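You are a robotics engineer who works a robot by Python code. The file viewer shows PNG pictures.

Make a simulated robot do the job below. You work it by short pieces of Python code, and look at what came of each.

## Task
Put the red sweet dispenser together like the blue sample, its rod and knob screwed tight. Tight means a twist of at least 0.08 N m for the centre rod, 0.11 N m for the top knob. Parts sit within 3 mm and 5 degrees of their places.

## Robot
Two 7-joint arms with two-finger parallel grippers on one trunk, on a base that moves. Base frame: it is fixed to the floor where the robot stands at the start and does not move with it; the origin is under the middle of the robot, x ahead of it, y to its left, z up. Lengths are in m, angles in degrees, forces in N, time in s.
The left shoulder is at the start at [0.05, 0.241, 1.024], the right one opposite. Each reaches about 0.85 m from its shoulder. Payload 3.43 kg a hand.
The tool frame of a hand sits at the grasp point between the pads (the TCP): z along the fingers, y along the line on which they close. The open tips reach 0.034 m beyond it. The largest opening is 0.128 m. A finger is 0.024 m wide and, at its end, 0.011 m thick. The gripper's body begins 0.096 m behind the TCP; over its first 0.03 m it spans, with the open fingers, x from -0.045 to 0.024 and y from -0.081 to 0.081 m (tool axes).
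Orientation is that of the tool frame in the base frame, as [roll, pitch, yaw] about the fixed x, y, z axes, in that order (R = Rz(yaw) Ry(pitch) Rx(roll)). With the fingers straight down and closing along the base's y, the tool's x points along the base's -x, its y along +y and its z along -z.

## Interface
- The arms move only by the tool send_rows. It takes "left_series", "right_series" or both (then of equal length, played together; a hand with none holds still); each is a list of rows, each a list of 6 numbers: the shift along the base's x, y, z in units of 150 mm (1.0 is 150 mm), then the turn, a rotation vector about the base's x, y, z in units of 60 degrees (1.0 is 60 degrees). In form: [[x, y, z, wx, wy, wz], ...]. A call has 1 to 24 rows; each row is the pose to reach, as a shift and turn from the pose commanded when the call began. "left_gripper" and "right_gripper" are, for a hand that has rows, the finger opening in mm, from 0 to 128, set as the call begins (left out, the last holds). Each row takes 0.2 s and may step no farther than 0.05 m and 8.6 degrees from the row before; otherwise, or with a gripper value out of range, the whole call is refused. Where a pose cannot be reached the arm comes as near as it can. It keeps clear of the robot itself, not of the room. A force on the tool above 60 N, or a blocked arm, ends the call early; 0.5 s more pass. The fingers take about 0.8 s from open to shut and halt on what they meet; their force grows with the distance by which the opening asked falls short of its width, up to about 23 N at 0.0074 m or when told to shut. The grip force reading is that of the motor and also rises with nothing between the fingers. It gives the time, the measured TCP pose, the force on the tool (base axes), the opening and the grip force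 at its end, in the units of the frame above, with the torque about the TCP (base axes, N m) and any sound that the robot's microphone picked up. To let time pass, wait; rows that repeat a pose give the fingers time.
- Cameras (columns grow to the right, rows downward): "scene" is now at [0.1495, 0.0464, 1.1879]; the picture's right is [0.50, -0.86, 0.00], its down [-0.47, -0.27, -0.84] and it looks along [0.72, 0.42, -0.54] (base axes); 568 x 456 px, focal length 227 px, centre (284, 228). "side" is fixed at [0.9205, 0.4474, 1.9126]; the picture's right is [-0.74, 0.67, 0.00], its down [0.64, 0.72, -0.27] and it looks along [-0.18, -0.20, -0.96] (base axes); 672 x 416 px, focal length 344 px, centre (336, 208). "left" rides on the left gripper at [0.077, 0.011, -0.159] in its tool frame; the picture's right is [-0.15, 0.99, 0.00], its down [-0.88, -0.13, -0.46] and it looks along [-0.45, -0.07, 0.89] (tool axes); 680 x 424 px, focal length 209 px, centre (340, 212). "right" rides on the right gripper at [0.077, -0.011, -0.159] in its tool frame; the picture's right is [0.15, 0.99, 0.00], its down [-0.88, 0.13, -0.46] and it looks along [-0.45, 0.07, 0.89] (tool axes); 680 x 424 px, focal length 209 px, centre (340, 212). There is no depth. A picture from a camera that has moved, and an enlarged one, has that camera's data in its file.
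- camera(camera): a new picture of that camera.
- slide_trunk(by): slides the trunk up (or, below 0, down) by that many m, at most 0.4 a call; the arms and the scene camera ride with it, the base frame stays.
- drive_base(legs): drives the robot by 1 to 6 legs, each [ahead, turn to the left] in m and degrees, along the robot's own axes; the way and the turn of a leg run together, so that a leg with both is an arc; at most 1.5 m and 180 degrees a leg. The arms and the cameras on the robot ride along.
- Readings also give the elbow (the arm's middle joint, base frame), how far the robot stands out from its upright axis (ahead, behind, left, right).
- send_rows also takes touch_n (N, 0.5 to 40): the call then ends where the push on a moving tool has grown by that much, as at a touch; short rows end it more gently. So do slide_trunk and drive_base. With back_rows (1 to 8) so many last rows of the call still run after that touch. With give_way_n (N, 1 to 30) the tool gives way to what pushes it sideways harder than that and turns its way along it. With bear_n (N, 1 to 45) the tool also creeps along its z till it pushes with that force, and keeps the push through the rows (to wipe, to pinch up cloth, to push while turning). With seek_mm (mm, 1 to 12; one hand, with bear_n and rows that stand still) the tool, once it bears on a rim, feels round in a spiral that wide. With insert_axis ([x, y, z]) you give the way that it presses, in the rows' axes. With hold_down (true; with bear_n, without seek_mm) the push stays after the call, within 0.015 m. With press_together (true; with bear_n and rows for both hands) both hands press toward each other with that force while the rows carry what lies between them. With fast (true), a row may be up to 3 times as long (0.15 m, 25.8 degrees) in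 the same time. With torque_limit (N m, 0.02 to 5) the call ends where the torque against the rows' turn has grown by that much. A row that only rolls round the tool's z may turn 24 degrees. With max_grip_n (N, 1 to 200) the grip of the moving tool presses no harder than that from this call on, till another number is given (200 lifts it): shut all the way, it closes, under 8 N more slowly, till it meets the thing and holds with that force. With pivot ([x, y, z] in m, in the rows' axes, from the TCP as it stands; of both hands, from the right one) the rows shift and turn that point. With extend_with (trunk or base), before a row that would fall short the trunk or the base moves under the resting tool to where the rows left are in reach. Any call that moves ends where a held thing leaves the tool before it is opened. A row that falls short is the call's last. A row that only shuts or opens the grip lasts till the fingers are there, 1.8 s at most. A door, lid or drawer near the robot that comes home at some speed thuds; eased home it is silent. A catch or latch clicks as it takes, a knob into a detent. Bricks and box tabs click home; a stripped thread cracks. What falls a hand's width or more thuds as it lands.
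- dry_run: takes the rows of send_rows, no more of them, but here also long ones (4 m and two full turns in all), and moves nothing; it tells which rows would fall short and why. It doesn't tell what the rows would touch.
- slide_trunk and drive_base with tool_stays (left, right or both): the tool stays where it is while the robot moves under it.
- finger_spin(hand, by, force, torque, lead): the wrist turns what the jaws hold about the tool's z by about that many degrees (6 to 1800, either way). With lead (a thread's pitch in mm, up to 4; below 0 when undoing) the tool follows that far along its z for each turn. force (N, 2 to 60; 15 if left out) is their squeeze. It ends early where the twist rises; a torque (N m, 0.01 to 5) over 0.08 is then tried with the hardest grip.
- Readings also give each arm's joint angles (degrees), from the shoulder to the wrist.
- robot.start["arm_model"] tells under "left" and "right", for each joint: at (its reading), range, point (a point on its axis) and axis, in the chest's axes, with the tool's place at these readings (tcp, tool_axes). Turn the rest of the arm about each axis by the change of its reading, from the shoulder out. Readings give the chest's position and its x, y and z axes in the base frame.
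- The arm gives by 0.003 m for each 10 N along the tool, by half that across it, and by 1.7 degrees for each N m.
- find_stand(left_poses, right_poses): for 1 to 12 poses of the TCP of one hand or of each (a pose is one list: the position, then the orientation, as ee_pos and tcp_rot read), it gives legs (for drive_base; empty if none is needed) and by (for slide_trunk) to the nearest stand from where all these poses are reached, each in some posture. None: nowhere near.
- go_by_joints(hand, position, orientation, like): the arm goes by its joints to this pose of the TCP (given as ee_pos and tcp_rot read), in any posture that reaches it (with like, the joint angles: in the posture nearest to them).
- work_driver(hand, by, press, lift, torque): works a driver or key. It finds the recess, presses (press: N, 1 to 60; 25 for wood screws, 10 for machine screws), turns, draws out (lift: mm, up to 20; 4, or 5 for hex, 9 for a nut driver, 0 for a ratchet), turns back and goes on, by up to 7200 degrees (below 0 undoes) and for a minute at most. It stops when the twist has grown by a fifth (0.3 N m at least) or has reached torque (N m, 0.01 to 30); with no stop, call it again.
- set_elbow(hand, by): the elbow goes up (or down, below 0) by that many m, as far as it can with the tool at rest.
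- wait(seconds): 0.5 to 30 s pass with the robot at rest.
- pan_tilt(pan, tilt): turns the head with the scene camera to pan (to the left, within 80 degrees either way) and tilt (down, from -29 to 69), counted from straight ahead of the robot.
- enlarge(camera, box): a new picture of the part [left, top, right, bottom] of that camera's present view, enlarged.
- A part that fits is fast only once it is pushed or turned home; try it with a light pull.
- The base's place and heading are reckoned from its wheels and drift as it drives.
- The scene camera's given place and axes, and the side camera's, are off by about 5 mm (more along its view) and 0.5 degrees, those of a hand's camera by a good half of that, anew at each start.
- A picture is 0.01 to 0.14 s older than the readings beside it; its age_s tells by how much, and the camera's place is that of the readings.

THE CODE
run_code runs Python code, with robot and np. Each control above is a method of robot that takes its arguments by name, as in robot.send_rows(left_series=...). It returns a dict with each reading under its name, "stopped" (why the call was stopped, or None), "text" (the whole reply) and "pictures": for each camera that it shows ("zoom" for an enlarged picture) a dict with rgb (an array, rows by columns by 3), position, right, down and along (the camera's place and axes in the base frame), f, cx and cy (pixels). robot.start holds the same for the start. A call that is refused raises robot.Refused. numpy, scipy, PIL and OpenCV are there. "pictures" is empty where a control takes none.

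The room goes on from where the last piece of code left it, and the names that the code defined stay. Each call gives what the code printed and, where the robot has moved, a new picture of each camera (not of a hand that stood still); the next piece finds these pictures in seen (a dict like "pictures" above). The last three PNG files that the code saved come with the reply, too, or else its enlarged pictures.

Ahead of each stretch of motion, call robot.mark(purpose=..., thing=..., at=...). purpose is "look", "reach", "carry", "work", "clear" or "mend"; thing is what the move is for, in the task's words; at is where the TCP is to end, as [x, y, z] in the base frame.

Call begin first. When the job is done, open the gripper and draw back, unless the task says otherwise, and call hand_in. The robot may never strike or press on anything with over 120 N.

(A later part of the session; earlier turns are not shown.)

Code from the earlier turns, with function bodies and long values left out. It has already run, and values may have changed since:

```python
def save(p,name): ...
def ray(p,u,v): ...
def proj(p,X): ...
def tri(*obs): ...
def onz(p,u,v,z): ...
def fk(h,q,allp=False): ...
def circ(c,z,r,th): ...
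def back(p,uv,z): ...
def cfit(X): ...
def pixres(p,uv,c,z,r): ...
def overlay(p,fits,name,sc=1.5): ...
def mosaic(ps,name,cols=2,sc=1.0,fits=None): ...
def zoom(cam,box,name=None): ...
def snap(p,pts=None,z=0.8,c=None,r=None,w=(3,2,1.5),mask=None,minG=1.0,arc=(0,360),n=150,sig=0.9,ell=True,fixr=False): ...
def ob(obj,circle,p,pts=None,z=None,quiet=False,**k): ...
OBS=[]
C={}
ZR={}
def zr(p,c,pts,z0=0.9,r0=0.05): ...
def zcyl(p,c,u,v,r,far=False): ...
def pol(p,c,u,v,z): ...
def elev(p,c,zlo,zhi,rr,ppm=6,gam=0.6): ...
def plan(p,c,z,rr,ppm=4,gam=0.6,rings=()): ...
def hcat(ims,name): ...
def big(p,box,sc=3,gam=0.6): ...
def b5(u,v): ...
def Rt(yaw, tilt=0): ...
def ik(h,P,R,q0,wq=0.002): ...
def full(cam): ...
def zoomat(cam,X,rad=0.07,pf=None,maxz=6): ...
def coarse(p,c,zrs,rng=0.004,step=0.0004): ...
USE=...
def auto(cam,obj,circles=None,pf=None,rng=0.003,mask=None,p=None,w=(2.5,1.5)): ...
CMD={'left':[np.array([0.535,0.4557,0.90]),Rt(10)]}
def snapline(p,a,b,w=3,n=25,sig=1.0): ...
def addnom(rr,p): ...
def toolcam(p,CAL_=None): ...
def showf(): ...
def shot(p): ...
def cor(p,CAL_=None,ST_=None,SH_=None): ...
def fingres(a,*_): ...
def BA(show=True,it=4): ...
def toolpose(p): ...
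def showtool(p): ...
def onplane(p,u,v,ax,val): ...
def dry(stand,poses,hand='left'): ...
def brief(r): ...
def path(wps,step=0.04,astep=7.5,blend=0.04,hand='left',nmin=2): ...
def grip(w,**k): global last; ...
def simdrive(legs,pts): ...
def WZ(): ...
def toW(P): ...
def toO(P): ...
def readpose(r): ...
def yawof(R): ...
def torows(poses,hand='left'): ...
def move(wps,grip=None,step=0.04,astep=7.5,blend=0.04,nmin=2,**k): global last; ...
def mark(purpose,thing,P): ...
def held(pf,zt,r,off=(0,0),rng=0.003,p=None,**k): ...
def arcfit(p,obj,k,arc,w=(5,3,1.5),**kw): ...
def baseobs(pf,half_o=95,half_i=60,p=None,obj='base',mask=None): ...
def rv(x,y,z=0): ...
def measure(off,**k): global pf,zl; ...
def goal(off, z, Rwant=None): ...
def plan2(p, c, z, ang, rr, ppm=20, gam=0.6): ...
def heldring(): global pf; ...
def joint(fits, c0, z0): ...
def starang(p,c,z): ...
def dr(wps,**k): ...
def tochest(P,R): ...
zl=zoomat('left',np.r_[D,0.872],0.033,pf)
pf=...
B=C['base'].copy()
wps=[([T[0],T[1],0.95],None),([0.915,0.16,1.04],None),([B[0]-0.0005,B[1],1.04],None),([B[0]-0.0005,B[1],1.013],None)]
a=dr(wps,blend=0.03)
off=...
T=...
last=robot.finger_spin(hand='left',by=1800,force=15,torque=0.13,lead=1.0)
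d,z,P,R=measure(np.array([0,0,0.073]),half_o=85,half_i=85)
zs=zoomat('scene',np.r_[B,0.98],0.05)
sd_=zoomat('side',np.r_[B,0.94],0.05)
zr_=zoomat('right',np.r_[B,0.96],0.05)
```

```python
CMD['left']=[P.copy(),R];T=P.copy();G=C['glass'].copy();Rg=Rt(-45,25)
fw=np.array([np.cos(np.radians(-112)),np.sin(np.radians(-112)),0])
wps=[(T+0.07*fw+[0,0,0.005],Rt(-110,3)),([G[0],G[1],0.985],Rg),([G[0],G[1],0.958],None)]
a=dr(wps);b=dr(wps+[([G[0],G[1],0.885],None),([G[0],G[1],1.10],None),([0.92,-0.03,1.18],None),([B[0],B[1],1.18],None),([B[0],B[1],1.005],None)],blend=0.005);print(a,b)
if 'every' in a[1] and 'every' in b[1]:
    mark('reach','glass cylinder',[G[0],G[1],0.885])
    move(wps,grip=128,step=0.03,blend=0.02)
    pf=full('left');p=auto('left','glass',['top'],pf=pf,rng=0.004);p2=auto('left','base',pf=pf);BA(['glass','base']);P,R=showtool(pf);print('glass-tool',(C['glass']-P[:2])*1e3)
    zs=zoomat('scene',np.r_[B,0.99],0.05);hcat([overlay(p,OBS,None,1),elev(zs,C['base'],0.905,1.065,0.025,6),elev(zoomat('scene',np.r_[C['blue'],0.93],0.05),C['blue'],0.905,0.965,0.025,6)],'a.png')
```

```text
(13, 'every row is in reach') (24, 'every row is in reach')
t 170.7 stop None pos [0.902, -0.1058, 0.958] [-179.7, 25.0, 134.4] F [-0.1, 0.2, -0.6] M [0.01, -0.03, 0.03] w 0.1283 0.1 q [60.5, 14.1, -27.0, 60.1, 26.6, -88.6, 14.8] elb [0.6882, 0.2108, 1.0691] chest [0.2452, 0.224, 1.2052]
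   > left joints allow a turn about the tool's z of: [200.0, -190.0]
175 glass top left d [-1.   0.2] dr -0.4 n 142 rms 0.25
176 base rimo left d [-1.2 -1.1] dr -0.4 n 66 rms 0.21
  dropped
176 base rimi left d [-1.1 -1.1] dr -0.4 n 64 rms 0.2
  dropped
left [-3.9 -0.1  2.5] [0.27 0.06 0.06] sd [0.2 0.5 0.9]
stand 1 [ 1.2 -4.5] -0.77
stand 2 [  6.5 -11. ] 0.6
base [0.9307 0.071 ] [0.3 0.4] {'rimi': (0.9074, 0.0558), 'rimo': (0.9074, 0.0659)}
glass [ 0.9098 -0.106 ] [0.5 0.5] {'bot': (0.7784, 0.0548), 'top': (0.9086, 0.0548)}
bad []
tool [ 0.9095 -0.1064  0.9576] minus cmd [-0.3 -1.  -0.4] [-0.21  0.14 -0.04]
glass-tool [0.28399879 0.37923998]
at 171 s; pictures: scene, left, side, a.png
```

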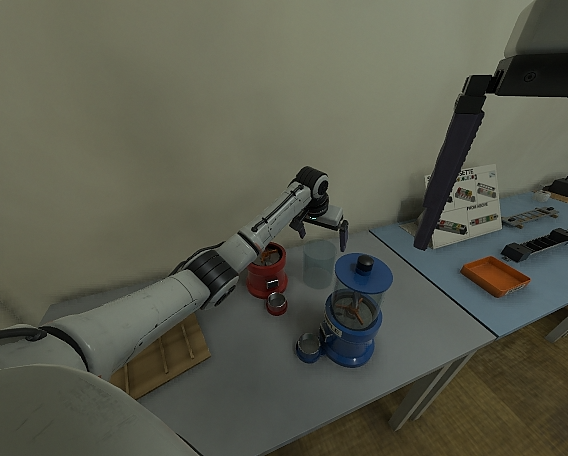

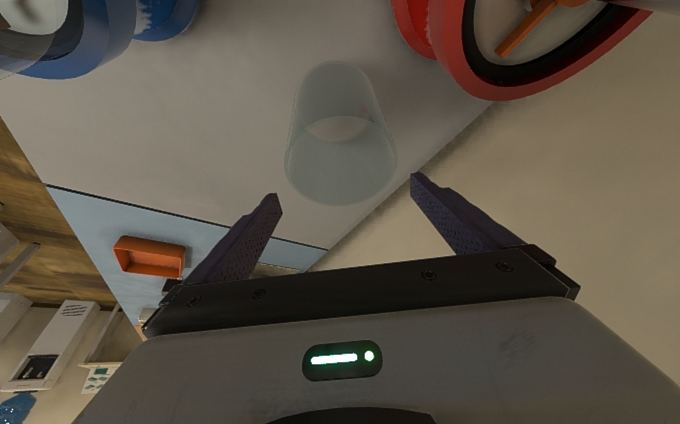

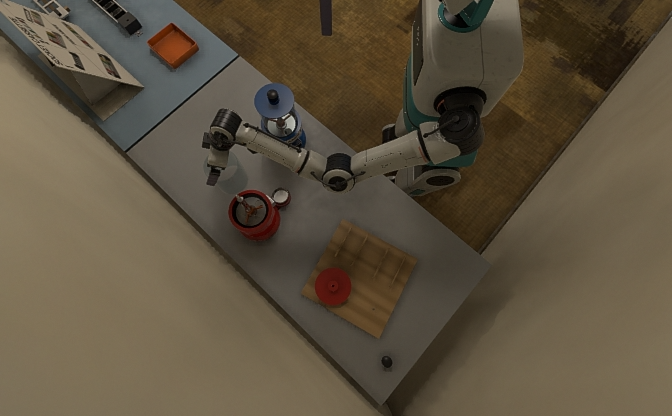

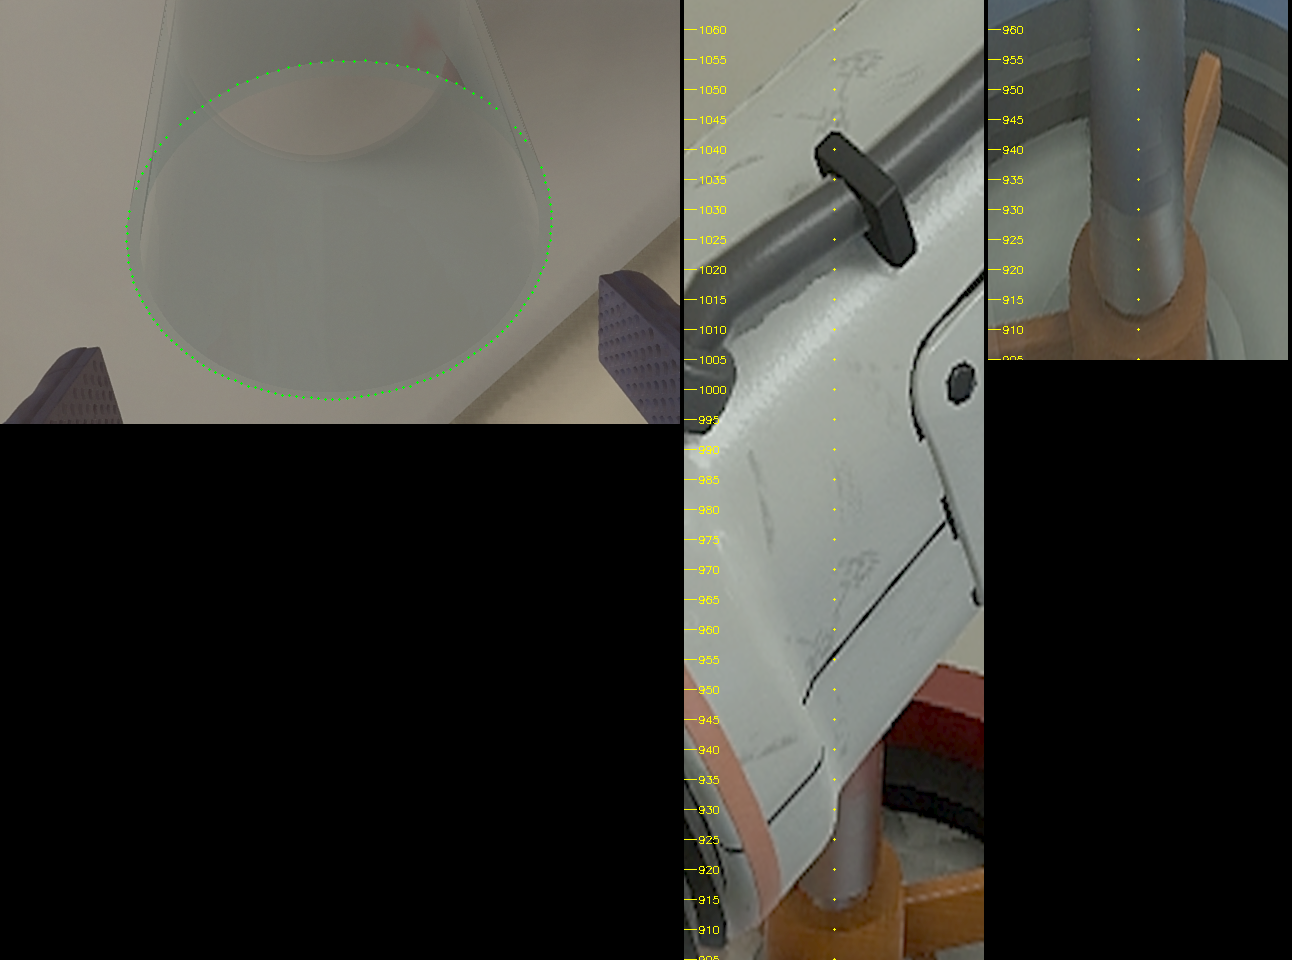

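```python
T=CMD['left'][0]+[0,-0.0003,0]
move([([T[0],T[1],0.884],None)],step=0.022)
pf=full('left');p=auto('left','glass',['top'],pf=pf);p2=auto('left','glass',['bot'],pf=pf);BA(['glass']);P,R=showtool(pf);e=C['glass']-P[:2];print('glass-tool',e*1e3);Ppick,Rpick=P,R
if np.linalg.norm(e)<0.002:
    grip(0,max_grip_n=20)
mosaic([p,p2],'a.png')
```

```text
t 172.3 stop None pos [0.902, -0.1038, 0.8835] [-179.7, 24.9, 134.4] F [0.2, 0.5, -0.2] M [0.02, 0.0, -0.01] w 0.1283 0.1 q [54.7, 13.4, -27.6, 56.3, 25.0, -79.4, 14.2] elb [0.6783, 0.2188, 1.044] chest [0.2452, 0.224, 1.2052]
   > left joints allow a turn about the tool's z of: [200.0, -190.0]
176 glass top left d [1.1 1.2] dr 0.1 n 141 rms 0.28
177 glass bot left d [1.3 1.3] dr 0.0 n 119 rms 0.32
left [-3.9 -0.1  2.6] [0.27 0.06 0.05] sd [0.1 0.5 0.8]
stand 1 [ 1.2 -4.6] -0.76
stand 2 [  6.5 -11. ] 0.6
glass [ 0.9099 -0.1056] [0.5 0.5] {'bot': (0.7787, 0.0548), 'top': (0.9088, 0.0547)}
bad []
tool [ 0.9094 -0.105   0.884 ] minus cmd [-0.4  0.7  0. ] [-0.17  0.16 -0.1 ]
glass-tool [ 0.52937731 -0.58250769]
t 173.6 stop None pos [0.9019, -0.1039, 0.8834] [-179.7, 25.1, 134.8] F [0.4, 0.5, -0.3] M [0.0, 0.01, -0.03] w 0.1083 18.9 q [54.7, 13.3, -27.7, 56.3, 24.7, -79.5, 14.7] elb [0.6751, 0.2138, 1.044] chest [0.2452, 0.224, 1.2052]
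   > left_mean force: [-0.13, 0.07, -0.09]
   > right_mean force: [0.02, -0.05, -0.19]
   > left joints allow a turn about the tool's z of: [200.0, -190.0]
at 174 s; pictures: scene, left, side, a.png
```

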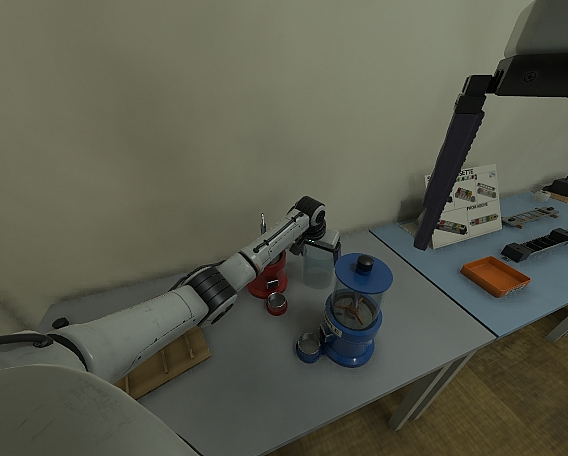

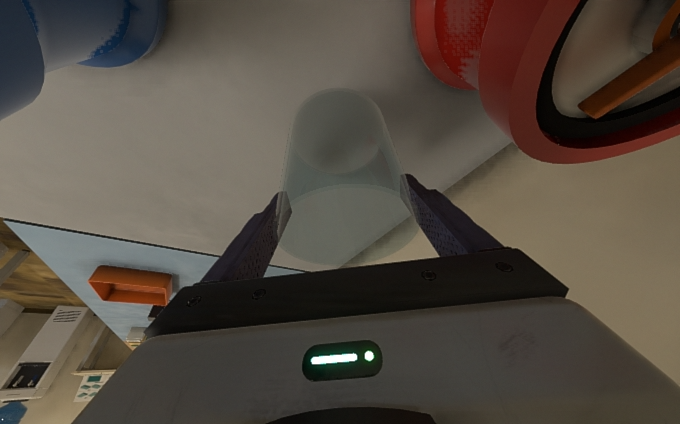

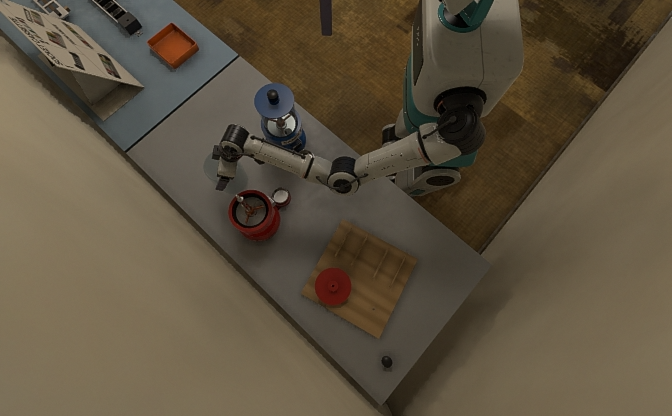

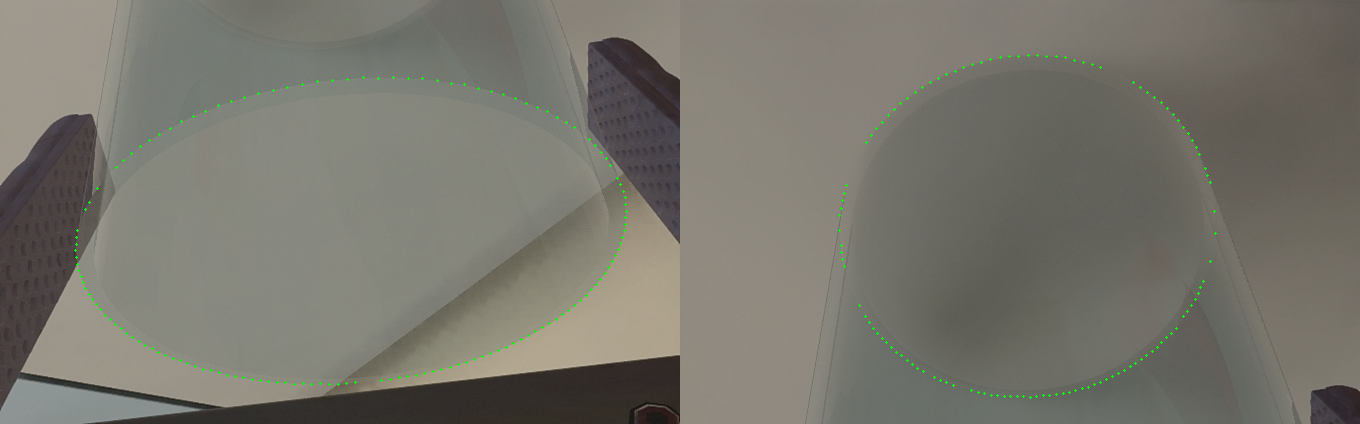

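```python
B=C['base'].copy();T=CMD['left'][0].copy()
gb=Rpick.inv().apply(np.r_[C['glass'],ZR['glass','bot'][0]]-Ppick);gt=Rpick.inv().apply(np.r_[C['glass'],ZR['glass','top'][0]]-Ppick);print(gb,gt)
wps=[([T[0],T[1],1.12],None),([0.918,-0.04,1.188],None),([B[0]-0.0003,B[1]+0.0003,1.188],None),([B[0]-0.0003,B[1]+0.0003,1.022],None)]
a=dr(wps,blend=0.03);print(a)
def heldglass():
    P,R=toolpose(pf);fs=[]
    for o in(gb,gt):
        X=P+R.apply(o);p=zoomat('left',X,0.066,pf);r=0.05475
        f=snap(p,None,X[2],c=X[:2],r=r,ell=False,w=(4,2.5,1.5),minG=0.6);f['tool']=R.inv().apply(np.r_[f['c'],X[2]]-P);fs.append(f)
        print('glass circle shift',((f['c']-X[:2])*1e3).round(2),round(f['r'],5),f['n'],round(f['rms'],2))
    return fs
if 'every' in a[1]:
    mark('carry','glass cylinder onto the seal ring',[B[0],B[1],1.005])
    move(wps,blend=0.03)
    pf=full('left');zl=auto('left','base',pf=pf);BA(False);P,R=showtool(pf);fs=heldglass()
    print('bottom, top - axis',[((f['c']-C['base'])*1e3).round(2) for f in fs],fs[0]['z'])
    zs=zoomat('scene',np.r_[B,0.92],0.075);sd_=zoomat('side',np.r_[B,0.94],0.05)
    mosaic([fs[0]['p'],fs[1]['p'],zs,sd_],'a.png',fits=fs)
```

```text
[0.04380525 0.00039259 0.09578116] [-0.01115875 -0.0001368  -0.02206481]
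(17, 'every row is in reach')
t 177.4 stop None pos [0.9252, 0.0718, 1.021] [-179.7, 25.1, 134.8] F [0.2, -0.1, -1.9] M [-0.02, -0.03, 0.0] w 0.1083 18.5 q [58.3, 51.4, -37.1, 90.2, 58.8, -92.5, 22.4] elb [0.7446, 0.3938, 1.1103] chest [0.2454, 0.224, 1.2054]
   > left joints allow a turn about the tool's z of: [200.0, -180.0]
178 base rimo left d [ 0.4 -0.2] dr 0.2 n 142 rms 0.26
179 base rimi left d [ 0.4 -0.2] dr 0.2 n 137 rms 0.25
tool [0.9299 0.0716 1.0215] minus cmd [-0.5  0.2 -0.5] [-0.24  0.15  0.24]
glass circle shift [ 0.36 -0.23] 0.05497 109 0.28
glass circle shift [ 0.76 -0.75] 0.05517 136 0.29
bottom, top - axis [array([ 0.1 , -0.44]), array([ 0.49, -0.79])] 0.9162184658083375
at 177 s; pictures: scene, left, side, a.png
```

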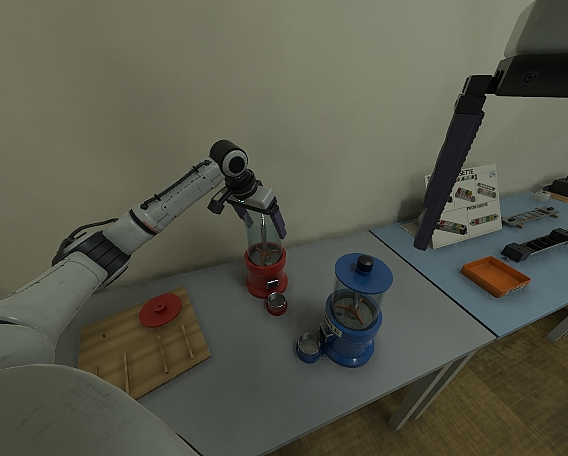

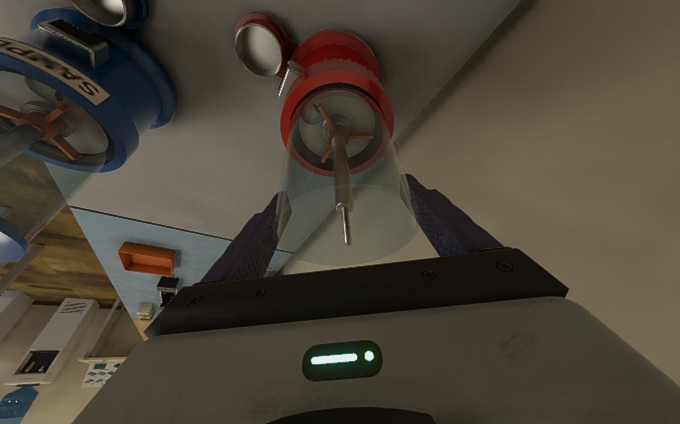

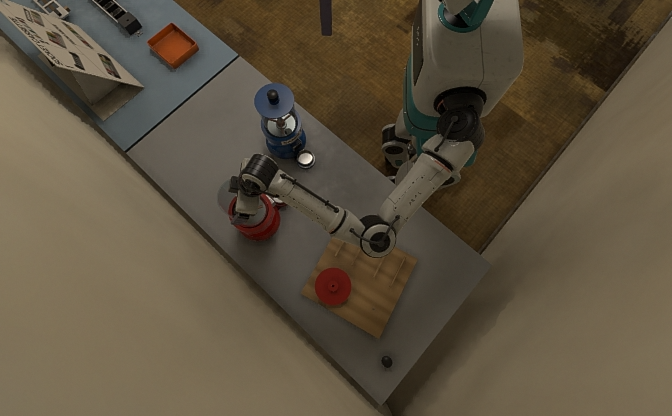

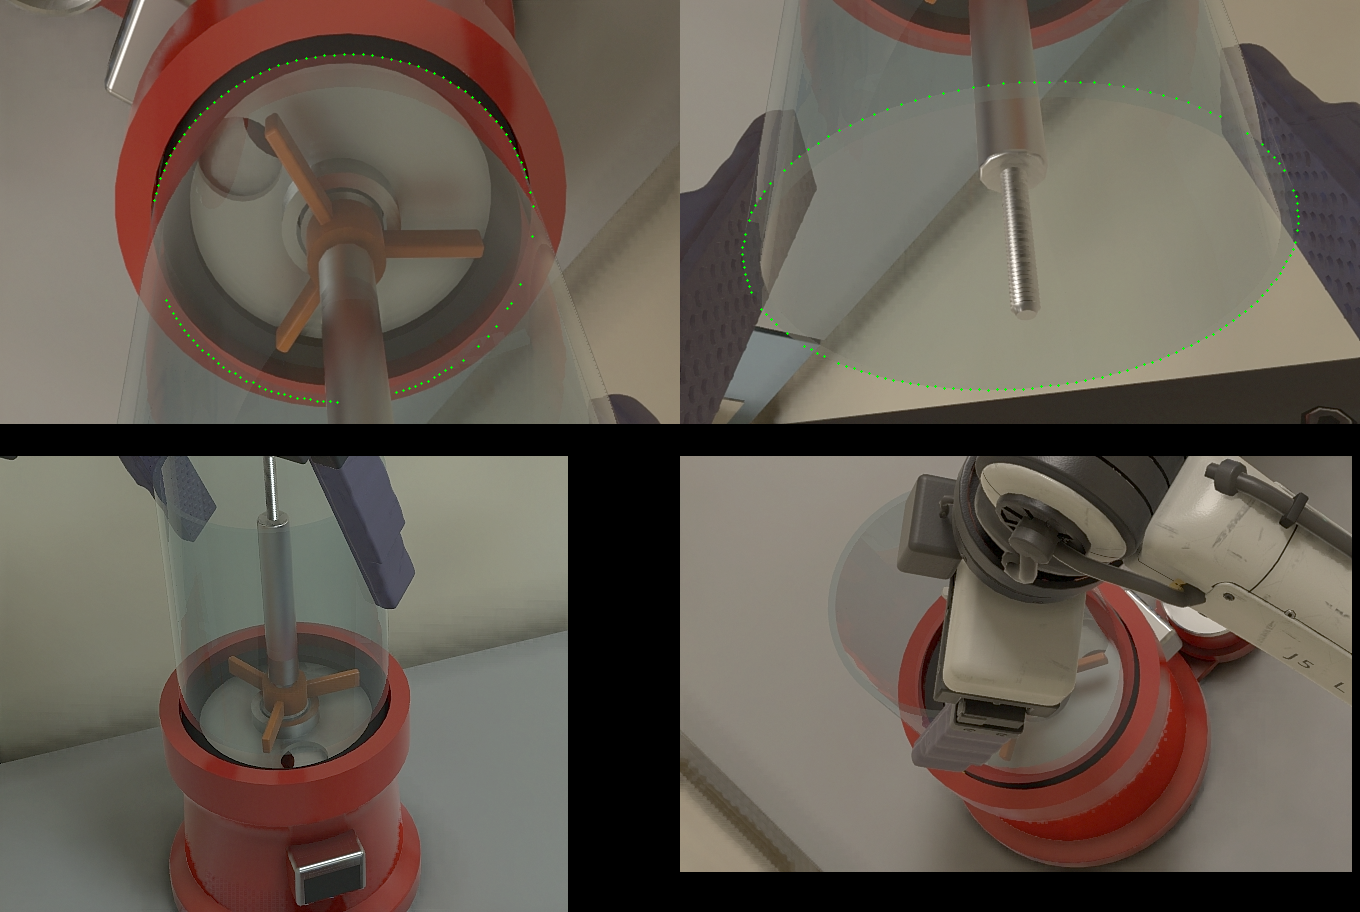

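```python
T=CMD['left'][0]+[-0.0001,0.0003,0]
move([(T+[0,0,0.8975-fs[0]['z']],None)],step=0.0025,touch_n=5)
pf=full('left');zl=auto('left','base',['rimo'],pf=pf);BA(False);P,R=showtool(pf);fs=heldglass()
print('bottom, top - axis',[((f['c']-C['base'])*1e3).round(2) for f in fs],fs[0]['z'],fs[1]['z'])
zs=zoomat('scene',np.r_[B,0.92],0.075);zs2=zoomat('scene',np.r_[B,1.03],0.05)
mosaic([fs[0]['p'],fs[1]['p'],zs,zs2],'a.png',fits=fs)
```

```text
t 179.6 stop None pos [0.9247, 0.0719, 1.0043] [-179.6, 25.0, 134.9] F [-0.3, -0.7, -1.2] M [0.03, 0.01, 0.02] w 0.1083 18.4 q [56.0, 51.7, -37.2, 90.5, 58.2, -90.4, 22.5] elb [0.7429, 0.3964, 1.1067] chest [0.2453, 0.224, 1.2054]
   > left joints allow a turn about the tool's z of: [200.0, -220.0]
180 base rimo left d [ 1.3 -1.8] dr 0.8 n 141 rms 0.28
tool [0.9294 0.0719 1.0051] minus cmd [-0.9  0.2  1.9] [-0.23  0.19  0.34]
glass circle shift [0.47 0.05] 0.05488 74 0.47
glass circle shift [ 1.05 -1.1 ] 0.05545 136 0.3
bottom, top - axis [array([-0.36,  0.15]), array([ 0.29, -0.86])] 0.899812738459863 1.0298472347299785
at 180 s; pictures: scene, left, side, a.png
```

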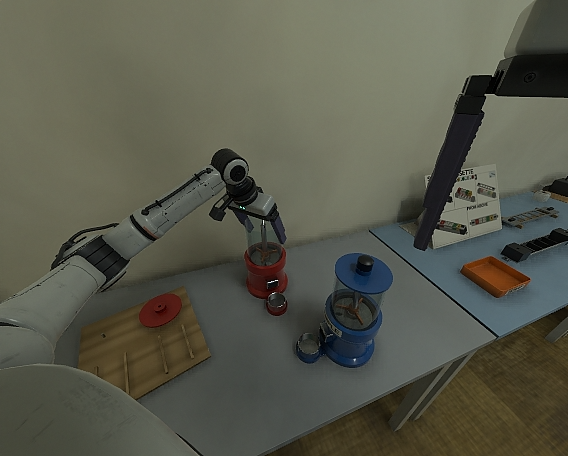

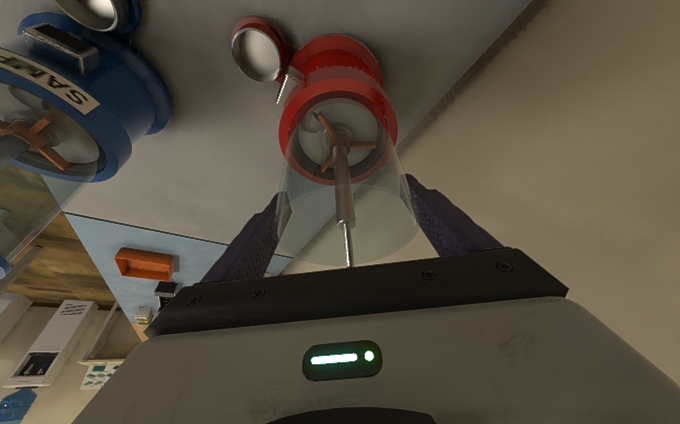

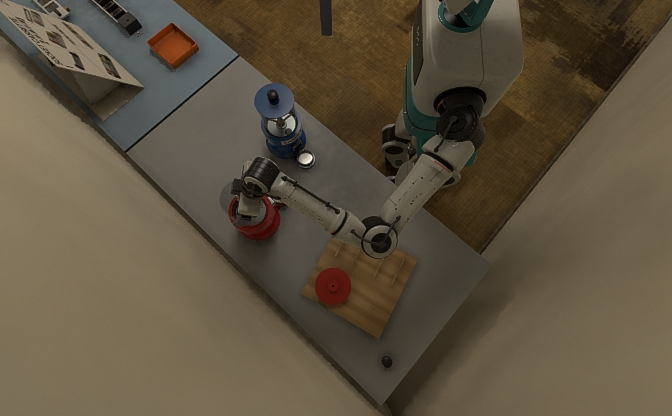

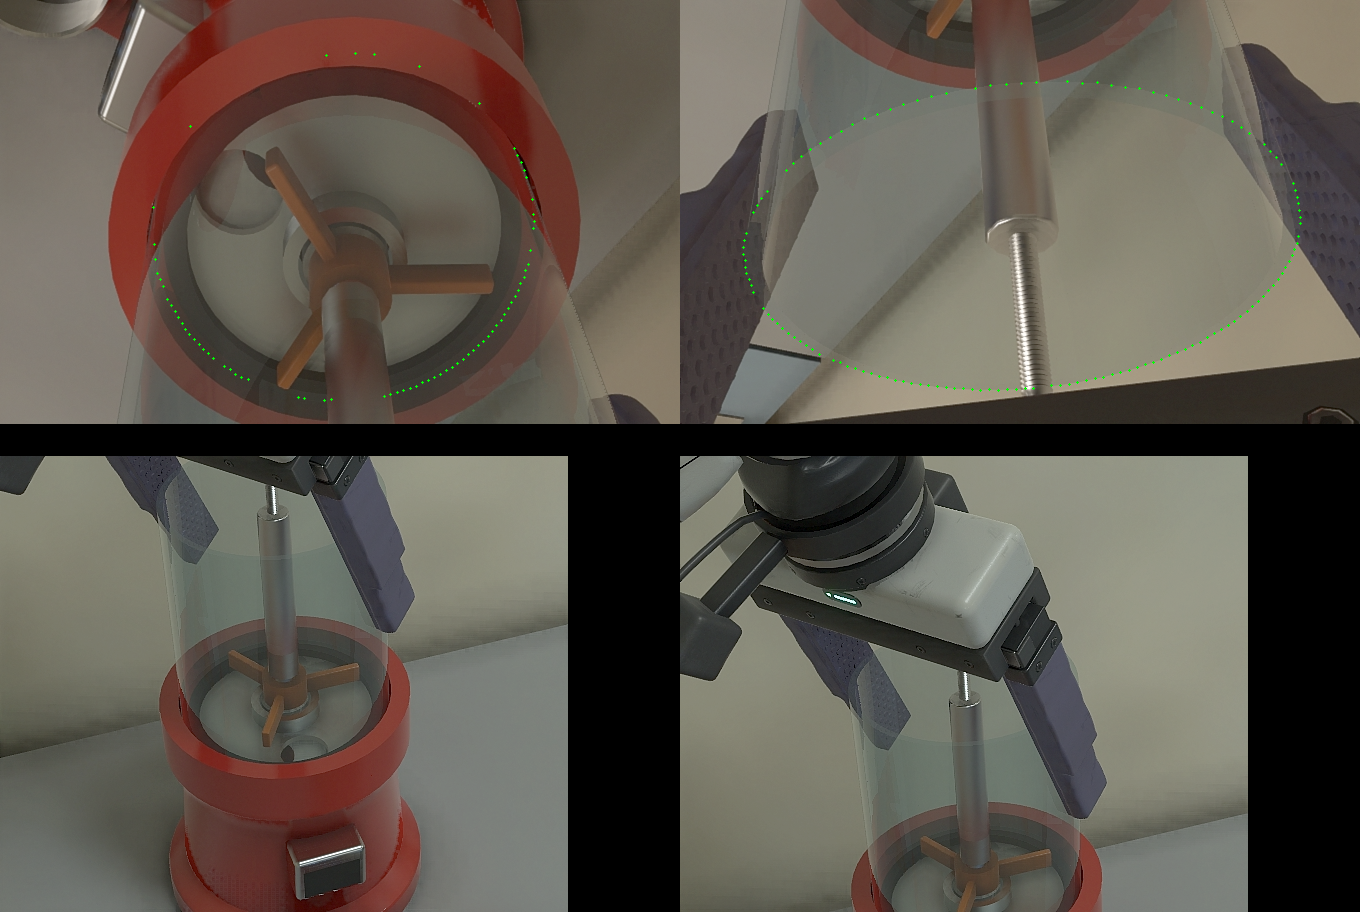

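```python
T=CMD['left'][0].copy();L=C['lid'].copy()
mark('clear','glass cylinder',[T[0]-0.02,T[1]+0.02,1.10])
grip(128)
move([(T+[-0.018,0.018,0.095],None)],step=0.025)
wps=[([0.895,0.16,1.11],Rt(-42,14)),([L[0],L[1]-0.04,0.98],Rt(-30)),([L[0],L[1],0.90],None),([L[0],L[1],0.85],None)]
a=dr(wps);print(a)
if 'every' in a[1]:
    mark('reach','red lid',[L[0],L[1],0.836])
    move(wps,grip=50)
    pf=full('left');p=auto('left','lid',['bore','top'],pf=pf);zs=auto('scene','base',['rimo']);BA(['lid','base']);P,R=showtool(pf);e=C['lid']-P[:2];print('lid-tool',e*1e3)
    zs2=zoomat('scene',np.r_[B,0.99],0.05);sd_=zoomat('side',np.r_[B,0.99],0.05);zr_=zoomat('right',np.r_[B,1.01],0.05)
    mosaic([p,zs2,sd_,zr_],'a.png')
```

```text
t 180.4 stop None pos [0.9254, 0.0716, 1.0027] [-179.7, 24.9, 134.8] F [0.1, 0.8, -0.2] M [-0.02, -0.02, 0.04] w 0.1275 0.1 q [56.0, 51.6, -37.3, 90.4, 58.1, -90.3, 22.6] elb [0.7428, 0.3984, 1.103] chest [0.2452, 0.224, 1.2054]
   > left_mean force: [0.07, 0.43, -0.14]
   > right_mean force: [0.31, 0.14, -0.13]
   > left joints allow a turn about the tool's z of: [200.0, -220.0]
t 182.1 stop None pos [0.9061, 0.0909, 1.0989] [-179.8, 25.0, 134.8] F [-0.7, 0.8, -0.4] M [0.0, 0.03, -0.03] w 0.1275 0.0 q [65.8, 52.6, -34.0, 93.8, 63.0, -103.5, 24.0] elb [0.7532, 0.3948, 1.1394] chest [0.2452, 0.224, 1.2054]
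   > left joints allow a turn about the tool's z of: [200.0, -150.0]
(14, 'every row is in reach')
t 185.3 stop None pos [0.8856, 0.4011, 0.8487] [-179.8, 0.0, 149.5] F [0.2, -0.4, 0.8] M [0.02, -0.01, -0.01] w 0.0504 0.0 q [40.9, 94.0, -66.1, 91.6, 92.9, -64.7, 12.3] elb [0.674, 0.5735, 1.2113] chest [0.2437, 0.2232, 1.2032]
   > left joints allow a turn about the tool's z of: [180.0, -160.0]
181 lid bore left d [ 0.3 -0.1] dr 0.1 n 150 rms 0.2
182 lid top left d [ 0.4 -0.1] dr 0.2 n 115 rms 0.31
183 base rimo scene d [0.1 0.1] dr -0.0 n 144 rms 0.24
left [-3.9  0.1  2. ] [0.27 0.06 0.05] sd [0.1 0.4 0.6]
stand 1 [ 1.1 -4.6] -0.76
stand 2 [  6.5 -11. ] 0.6
base [0.9307 0.0711] [0.3 0.4] {'rimi': (0.908, 0.0558), 'rimo': (0.908, 0.0659)}
lid [0.8878 0.4006] [0.3 0.3] {'bore': (0.8117, 0.0043), 'hub': (0.8117, 0.016), 'top': (0.7997, 0.058)}
bad [(180, 'base', 'rimo', 'left', 0.7)]
tool [0.8879 0.4008 0.8493] minus cmd [ 0.   0.2 -0.7] [-0.3   0.11  0.05]
lid-tool [-0.04888756 -0.20456594]
at 185 s; pictures: scene, left, side, a.png
```

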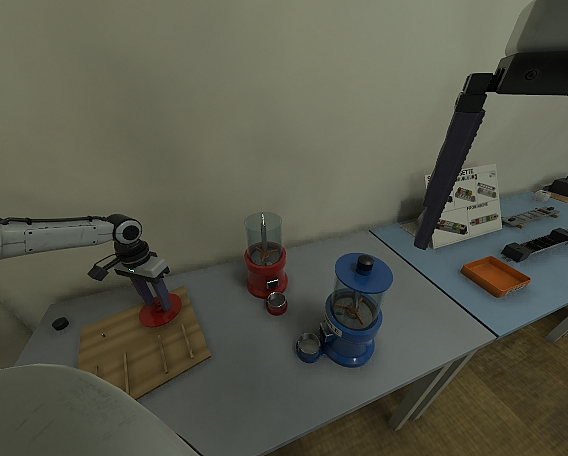

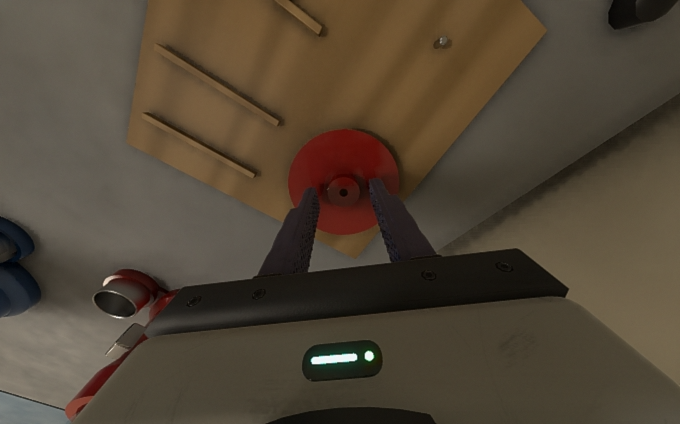

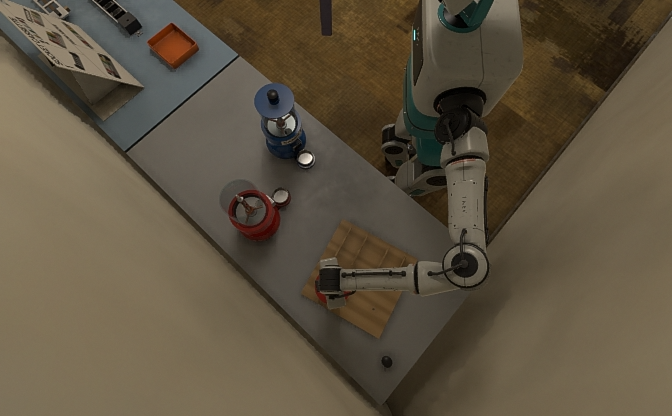

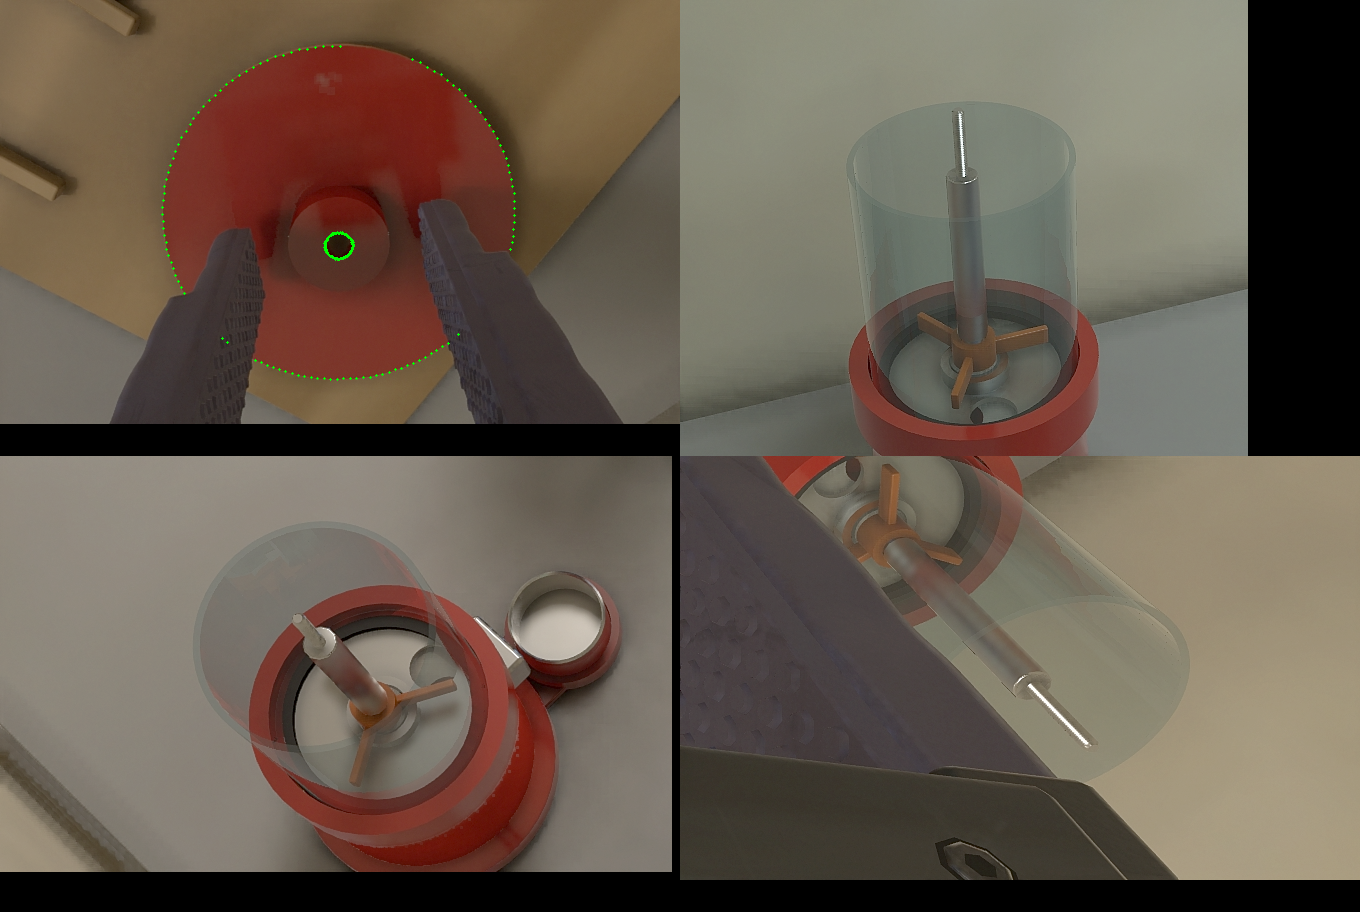

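```python
C['gtop']=C['base'].copy();ZR['gtop','o']=np.array([1.030,0.05475]);USE['gtop']=['o']
for cam,p_ in(('scene',zs2),('side',sd_),('right',zr_)):auto(cam,'gtop',p=p_,rng=0.0015)
auto('side','base',['rimo'],p=sd_,rng=0.0015)
BA(['gtop','base','blue']);e1=[elev(p_,C['base'],1.0,1.065,0.015,10) for p_ in(zs2,sd_,zr_)]
T=CMD['left'][0].copy()
move([([T[0],T[1],0.836],rv(0.25,-0.1)*CMD['left'][1])],step=0.01)
pf=full('left');p=auto('left','lid',['bore','top'],pf=pf);BA(False);P,R=showtool(pf);e=C['lid']-P[:2];print('lid-tool',e*1e3);Ppick,Rpick=P,R
B=C['base'].copy();zt=Ppick[2]-ZR['lid','top'][0];zb=Ppick[2]-0.7865
wps=[([T[0],T[1],0.95],None),([0.90,0.22,1.135],None),([B[0],B[1],1.135],None),([B[0],B[1],1.0635+zb],None)]
a=dr(wps,blend=0.03);print(a)
if np.linalg.norm(e)<0.002 and 'every' in a[1]:
    grip(0,max_grip_n=200)
    if 0.028<last['left_grip_width']<0.034:
        mark('carry','red lid onto the glass',[B[0],B[1],1.0356+zt])
        move(wps,blend=0.03)
        pf=full('left');f=held(pf,zt-0.012,ZR['lid','bore'][1]);f2=held(pf,zt,ZR['lid','top'][1]);off=np.r_[f2['tool'][:2],zb]
        pb=auto('left','blue',pf=pf)
        d,z,P,R=measure(off,half_o=50,half_i=0)
        zs=zoomat('scene',np.r_[B,1.05],0.05);sd_=zoomat('side',np.r_[B,1.05],0.05)
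        mosaic([zl,pb,zs,sd_],'a.png')
hcat(e1,'b.png')
```

```text
184 gtop o scene d [-0.6 -0.1] dr -0.0 n 141 rms 0.25
185 gtop o side d [-0.5 -0.2] dr 0.0 n 136 rms 0.25
186 gtop o right d [-1.8  0.1] dr -0.2 n 86 rms 0.22
187 base rimo side d [0. 0.] dr -0.0 n 145 rms 0.24
left [-3.9  0.1  2. ] [0.27 0.06 0.05] sd [0.1 0.4 0.6]
stand 1 [ 1.1 -4.7] -0.76
stand 2 [  6.5 -11. ] 0.6
base [0.9307 0.0711] [0.3 0.4] {'rimi': (0.908, 0.0558), 'rimo': (0.908, 0.0659)}
blue [ 0.6746 -0.0972] [0.4 0.3] {'lid': (1.0358, 0.0579)}
gtop [0.9302 0.0709] [0.4 0.4] {'o': (1.0299, 0.0547)}
bad [(180, 'base', 'rimo', 'left', 0.7)]
t 186.2 stop None pos [0.8848, 0.4001, 0.8352] [179.8, -0.1, 149.5] F [0.3, -0.1, 0.1] M [-0.02, -0.02, 0.03] w 0.0504 0.1 q [40.0, 92.6, -66.7, 90.8, 91.6, -63.4, 13.1] elb [0.6783, 0.5727, 1.2053] chest [0.2437, 0.2232, 1.2031]
   > left joints allow a turn about the tool's z of: [180.0, -150.0]
188 lid bore left d [-0.9 -0.6] dr 0.0 n 150 rms 0.19
189 lid top left d [-0.9 -0.5] dr -0.1 n 112 rms 0.32
tool [0.8879 0.3999 0.8358] minus cmd [ 0.1 -0.7 -0.2] [-0.01  0.06  0.11]
lid-tool [-0.16907279  0.64133468]
(16, 'every row is in reach')
t 187.1 stop None pos [0.8846, 0.4, 0.8351] [179.7, -0.1, 149.5] F [0.3, 0.4, -0.7] M [0.02, -0.02, 0.01] w 0.0313 23.3 q [40.0, 92.6, -66.7, 90.9, 91.5, -63.4, 13.2] elb [0.6783, 0.5727, 1.2053] chest [0.2436, 0.2232, 1.2031]
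   > left_mean force: [-0.02, -0.18, 0.02]
   > right_mean force: [-0.14, 0.01, -0.09]
   > left joints allow a turn about the tool's z of: [180.0, -150.0]
t 190.7 stop None pos [0.9267, 0.0709, 1.1133] [179.7, -0.1, 149.5] F [0.1, 0.3, -0.3] M [0.0, 0.03, -0.05] w 0.0313 23.6 q [103.5, 37.0, -85.8, 47.7, 89.5, -106.5, 25.8] elb [0.7493, 0.2977, 1.2677] chest [0.2439, 0.2233, 1.2032]
   > left joints allow a turn about the tool's z of: [190.0, -140.0]
held at given depth [-0.12  0.03 24.11] by size [ 1.25  0.16 20.89] r 0.00442 n 150 rms 0.21
held at given depth [-0.07 -0.01 36.11] by size [ 0.12  0.01 35.64] r 0.05814 n 110 rms 0.33
190 blue lid left d [0.6 1.5] dr -0.2 n 98 rms 0.23
191 rimo d [0.03 0.57] 105 0.33
tool [0.9309 0.0708 1.114 ] minus cmd [ 0.2 -0.3  1.2] [-0.06  0.06  0.12]
part - axis mm [ 0.32 -0.25] part z 1.0647
at 191 s; pictures: scene, left, side, a.png, b.png
```

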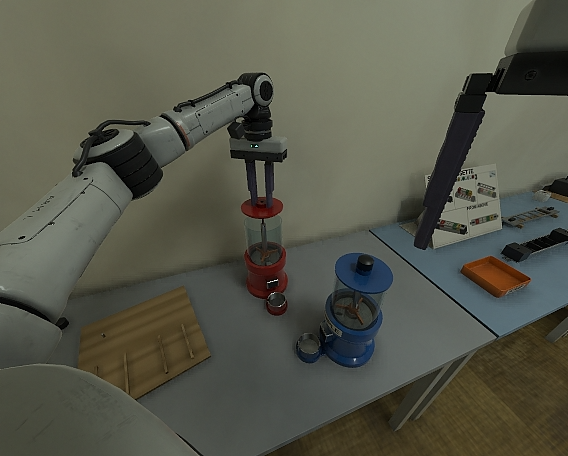

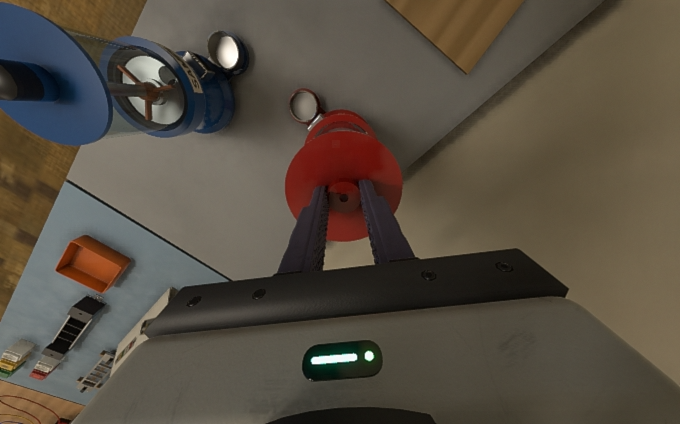

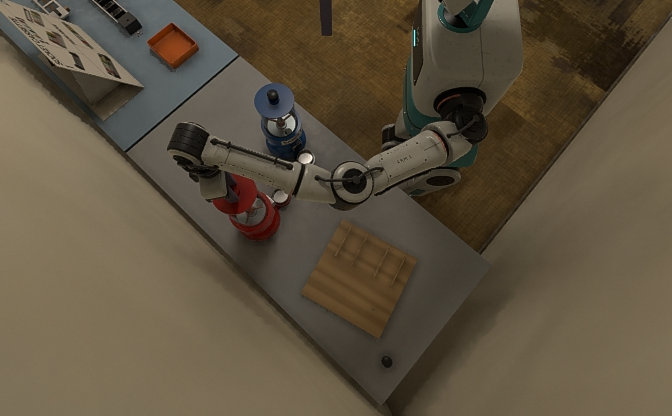

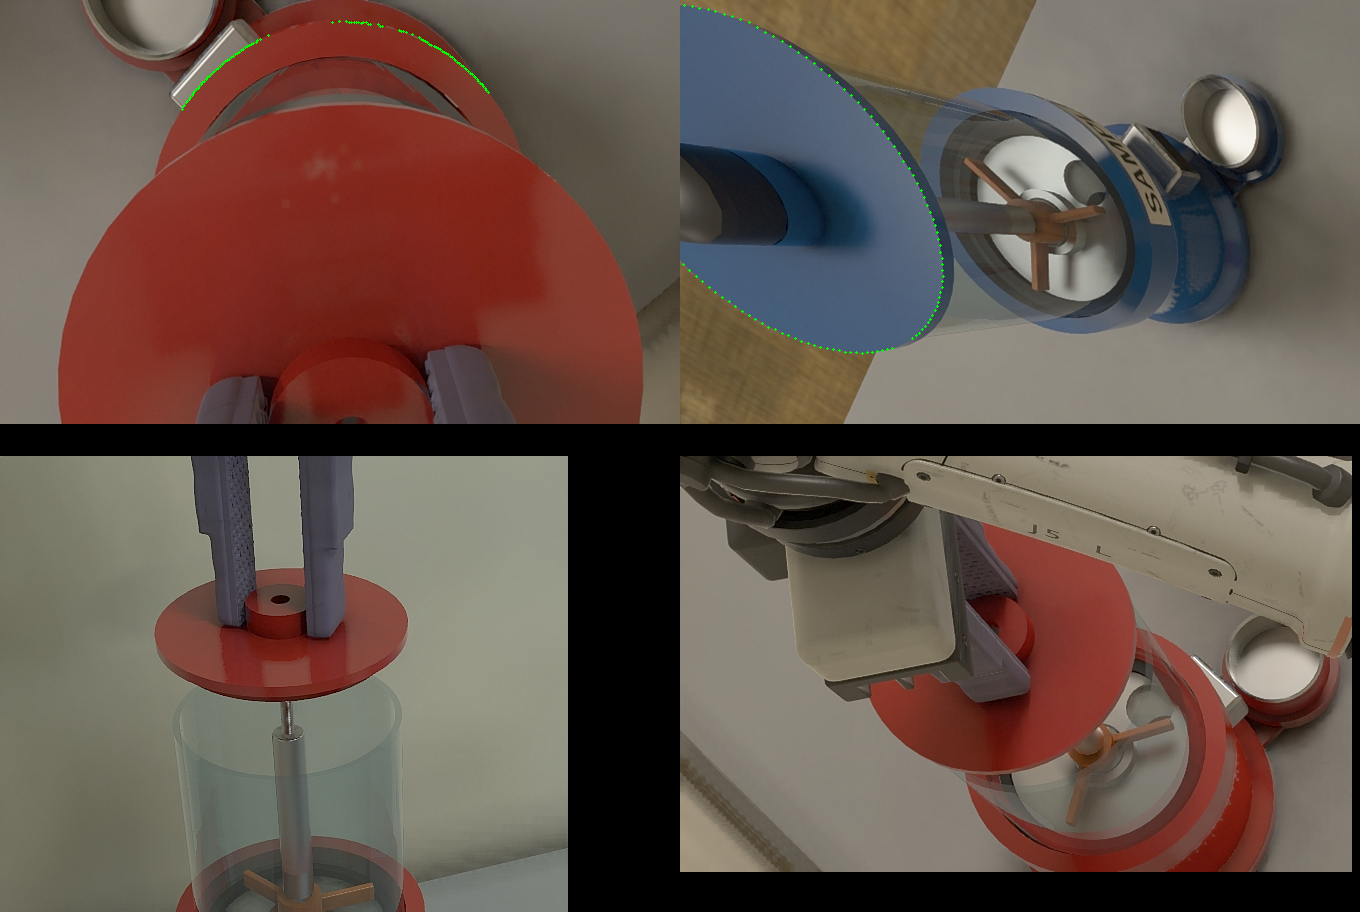

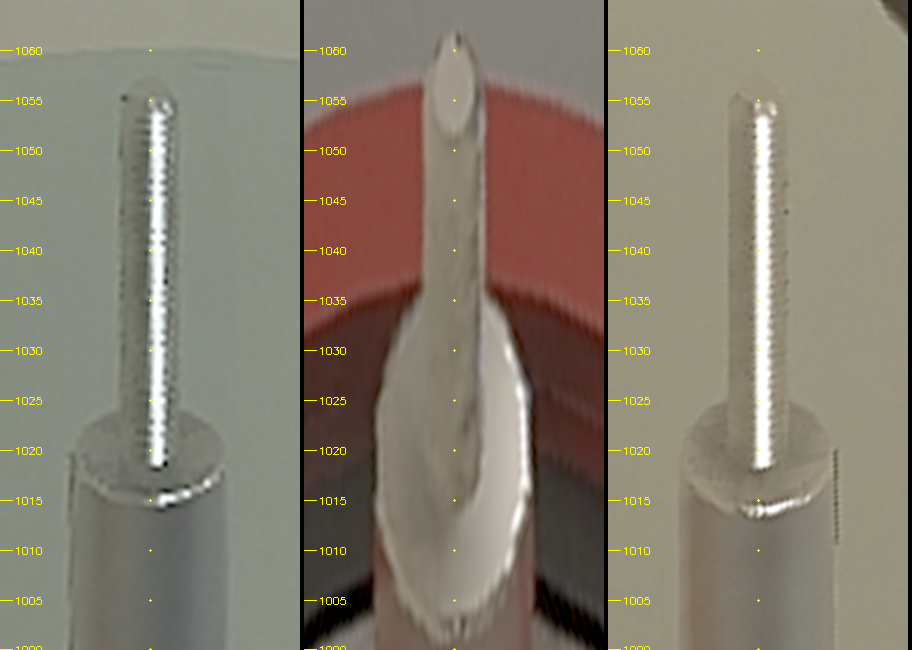

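```python
def lidfit(ztop,c):
    zs=zoomat('scene',np.r_[B,1.05],0.05);sd_=zoomat('side',np.r_[B,1.05],0.05);auto('scene','base',['rimo']);BA(False,it=2);r=ZR['lid','top'][1]
    g=snap(zs,None,ztop,c=coarse(zs,c,[(ztop,r)],0.0015,0.0003),r=r,ell=False,fixr=True,w=(2.5,1.5));g2=snap(sd_,None,ztop,c=c,r=r,ell=False,fixr=True,arc=(0,190),w=(2,1.5))
    x,e=joint([(g,0,r),(g2,0,r)],c,ztop);print('lid by scene+side',((x[:2]-C['base'])*1e3).round(2),x[2].round(4),round(e,2),g['n'],g2['n']);return x,zs,sd_
x,zs,sd_=lidfit(P[2]-zt,C['base']+d);dd=(d+x[:2]-C['base'])/2
if np.linalg.norm(dd)<0.001:
    T=CMD['left'][0]+[-0.7*dd[0]-0.0002,-0.7*dd[1],0]
    move([(T+[0,0,-0.004],None),(T+[0,0,1.0358+zt-P[2]-0.002],None)],step=0.0035,touch_n=4,blend=0.001)
    d,z,P,R=measure(off,half_o=45,half_i=0);x,zs,sd_=lidfit(P[2]-zt,C['base']+d)
    zl2=zoomat('left',np.r_[B,1.04],0.065,pf)
    mosaic([zl2,zs],'a.png')
```

```text
192 base rimo scene d [0.  0.2] dr -0.0 n 143 rms 0.24
lid by scene+side [0.13 0.74] 1.0792 1.2 133 116
t 193.9 stop None pos [0.9258, 0.0708, 1.0706] [179.7, 0.0, 149.5] F [-0.1, -0.2, -0.1] M [0.05, 0.01, 0.01] w 0.0313 22.6 q [99.5, 39.9, -87.3, 53.0, 90.4, -101.5, 28.1] elb [0.7566, 0.3114, 1.2447] chest [0.2442, 0.2241, 1.2055]
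   > left joints allow a turn about the tool's z of: [200.0, -140.0]
193 rimo d [-0.4  -0.24] 101 0.35
tool [0.9305 0.071  1.0708] minus cmd [ 0.2 -0.   2.1] [-0.11  0.03  0.09]
part - axis mm [-0.05 -0.13] part z 1.0215
194 base rimo scene d [0.1 0.1] dr -0.0 n 143 rms 0.22
lid by scene+side [-0.37 -0.07] 1.0351 0.28 133 115
at 194 s; pictures: scene, left, side, a.png
```

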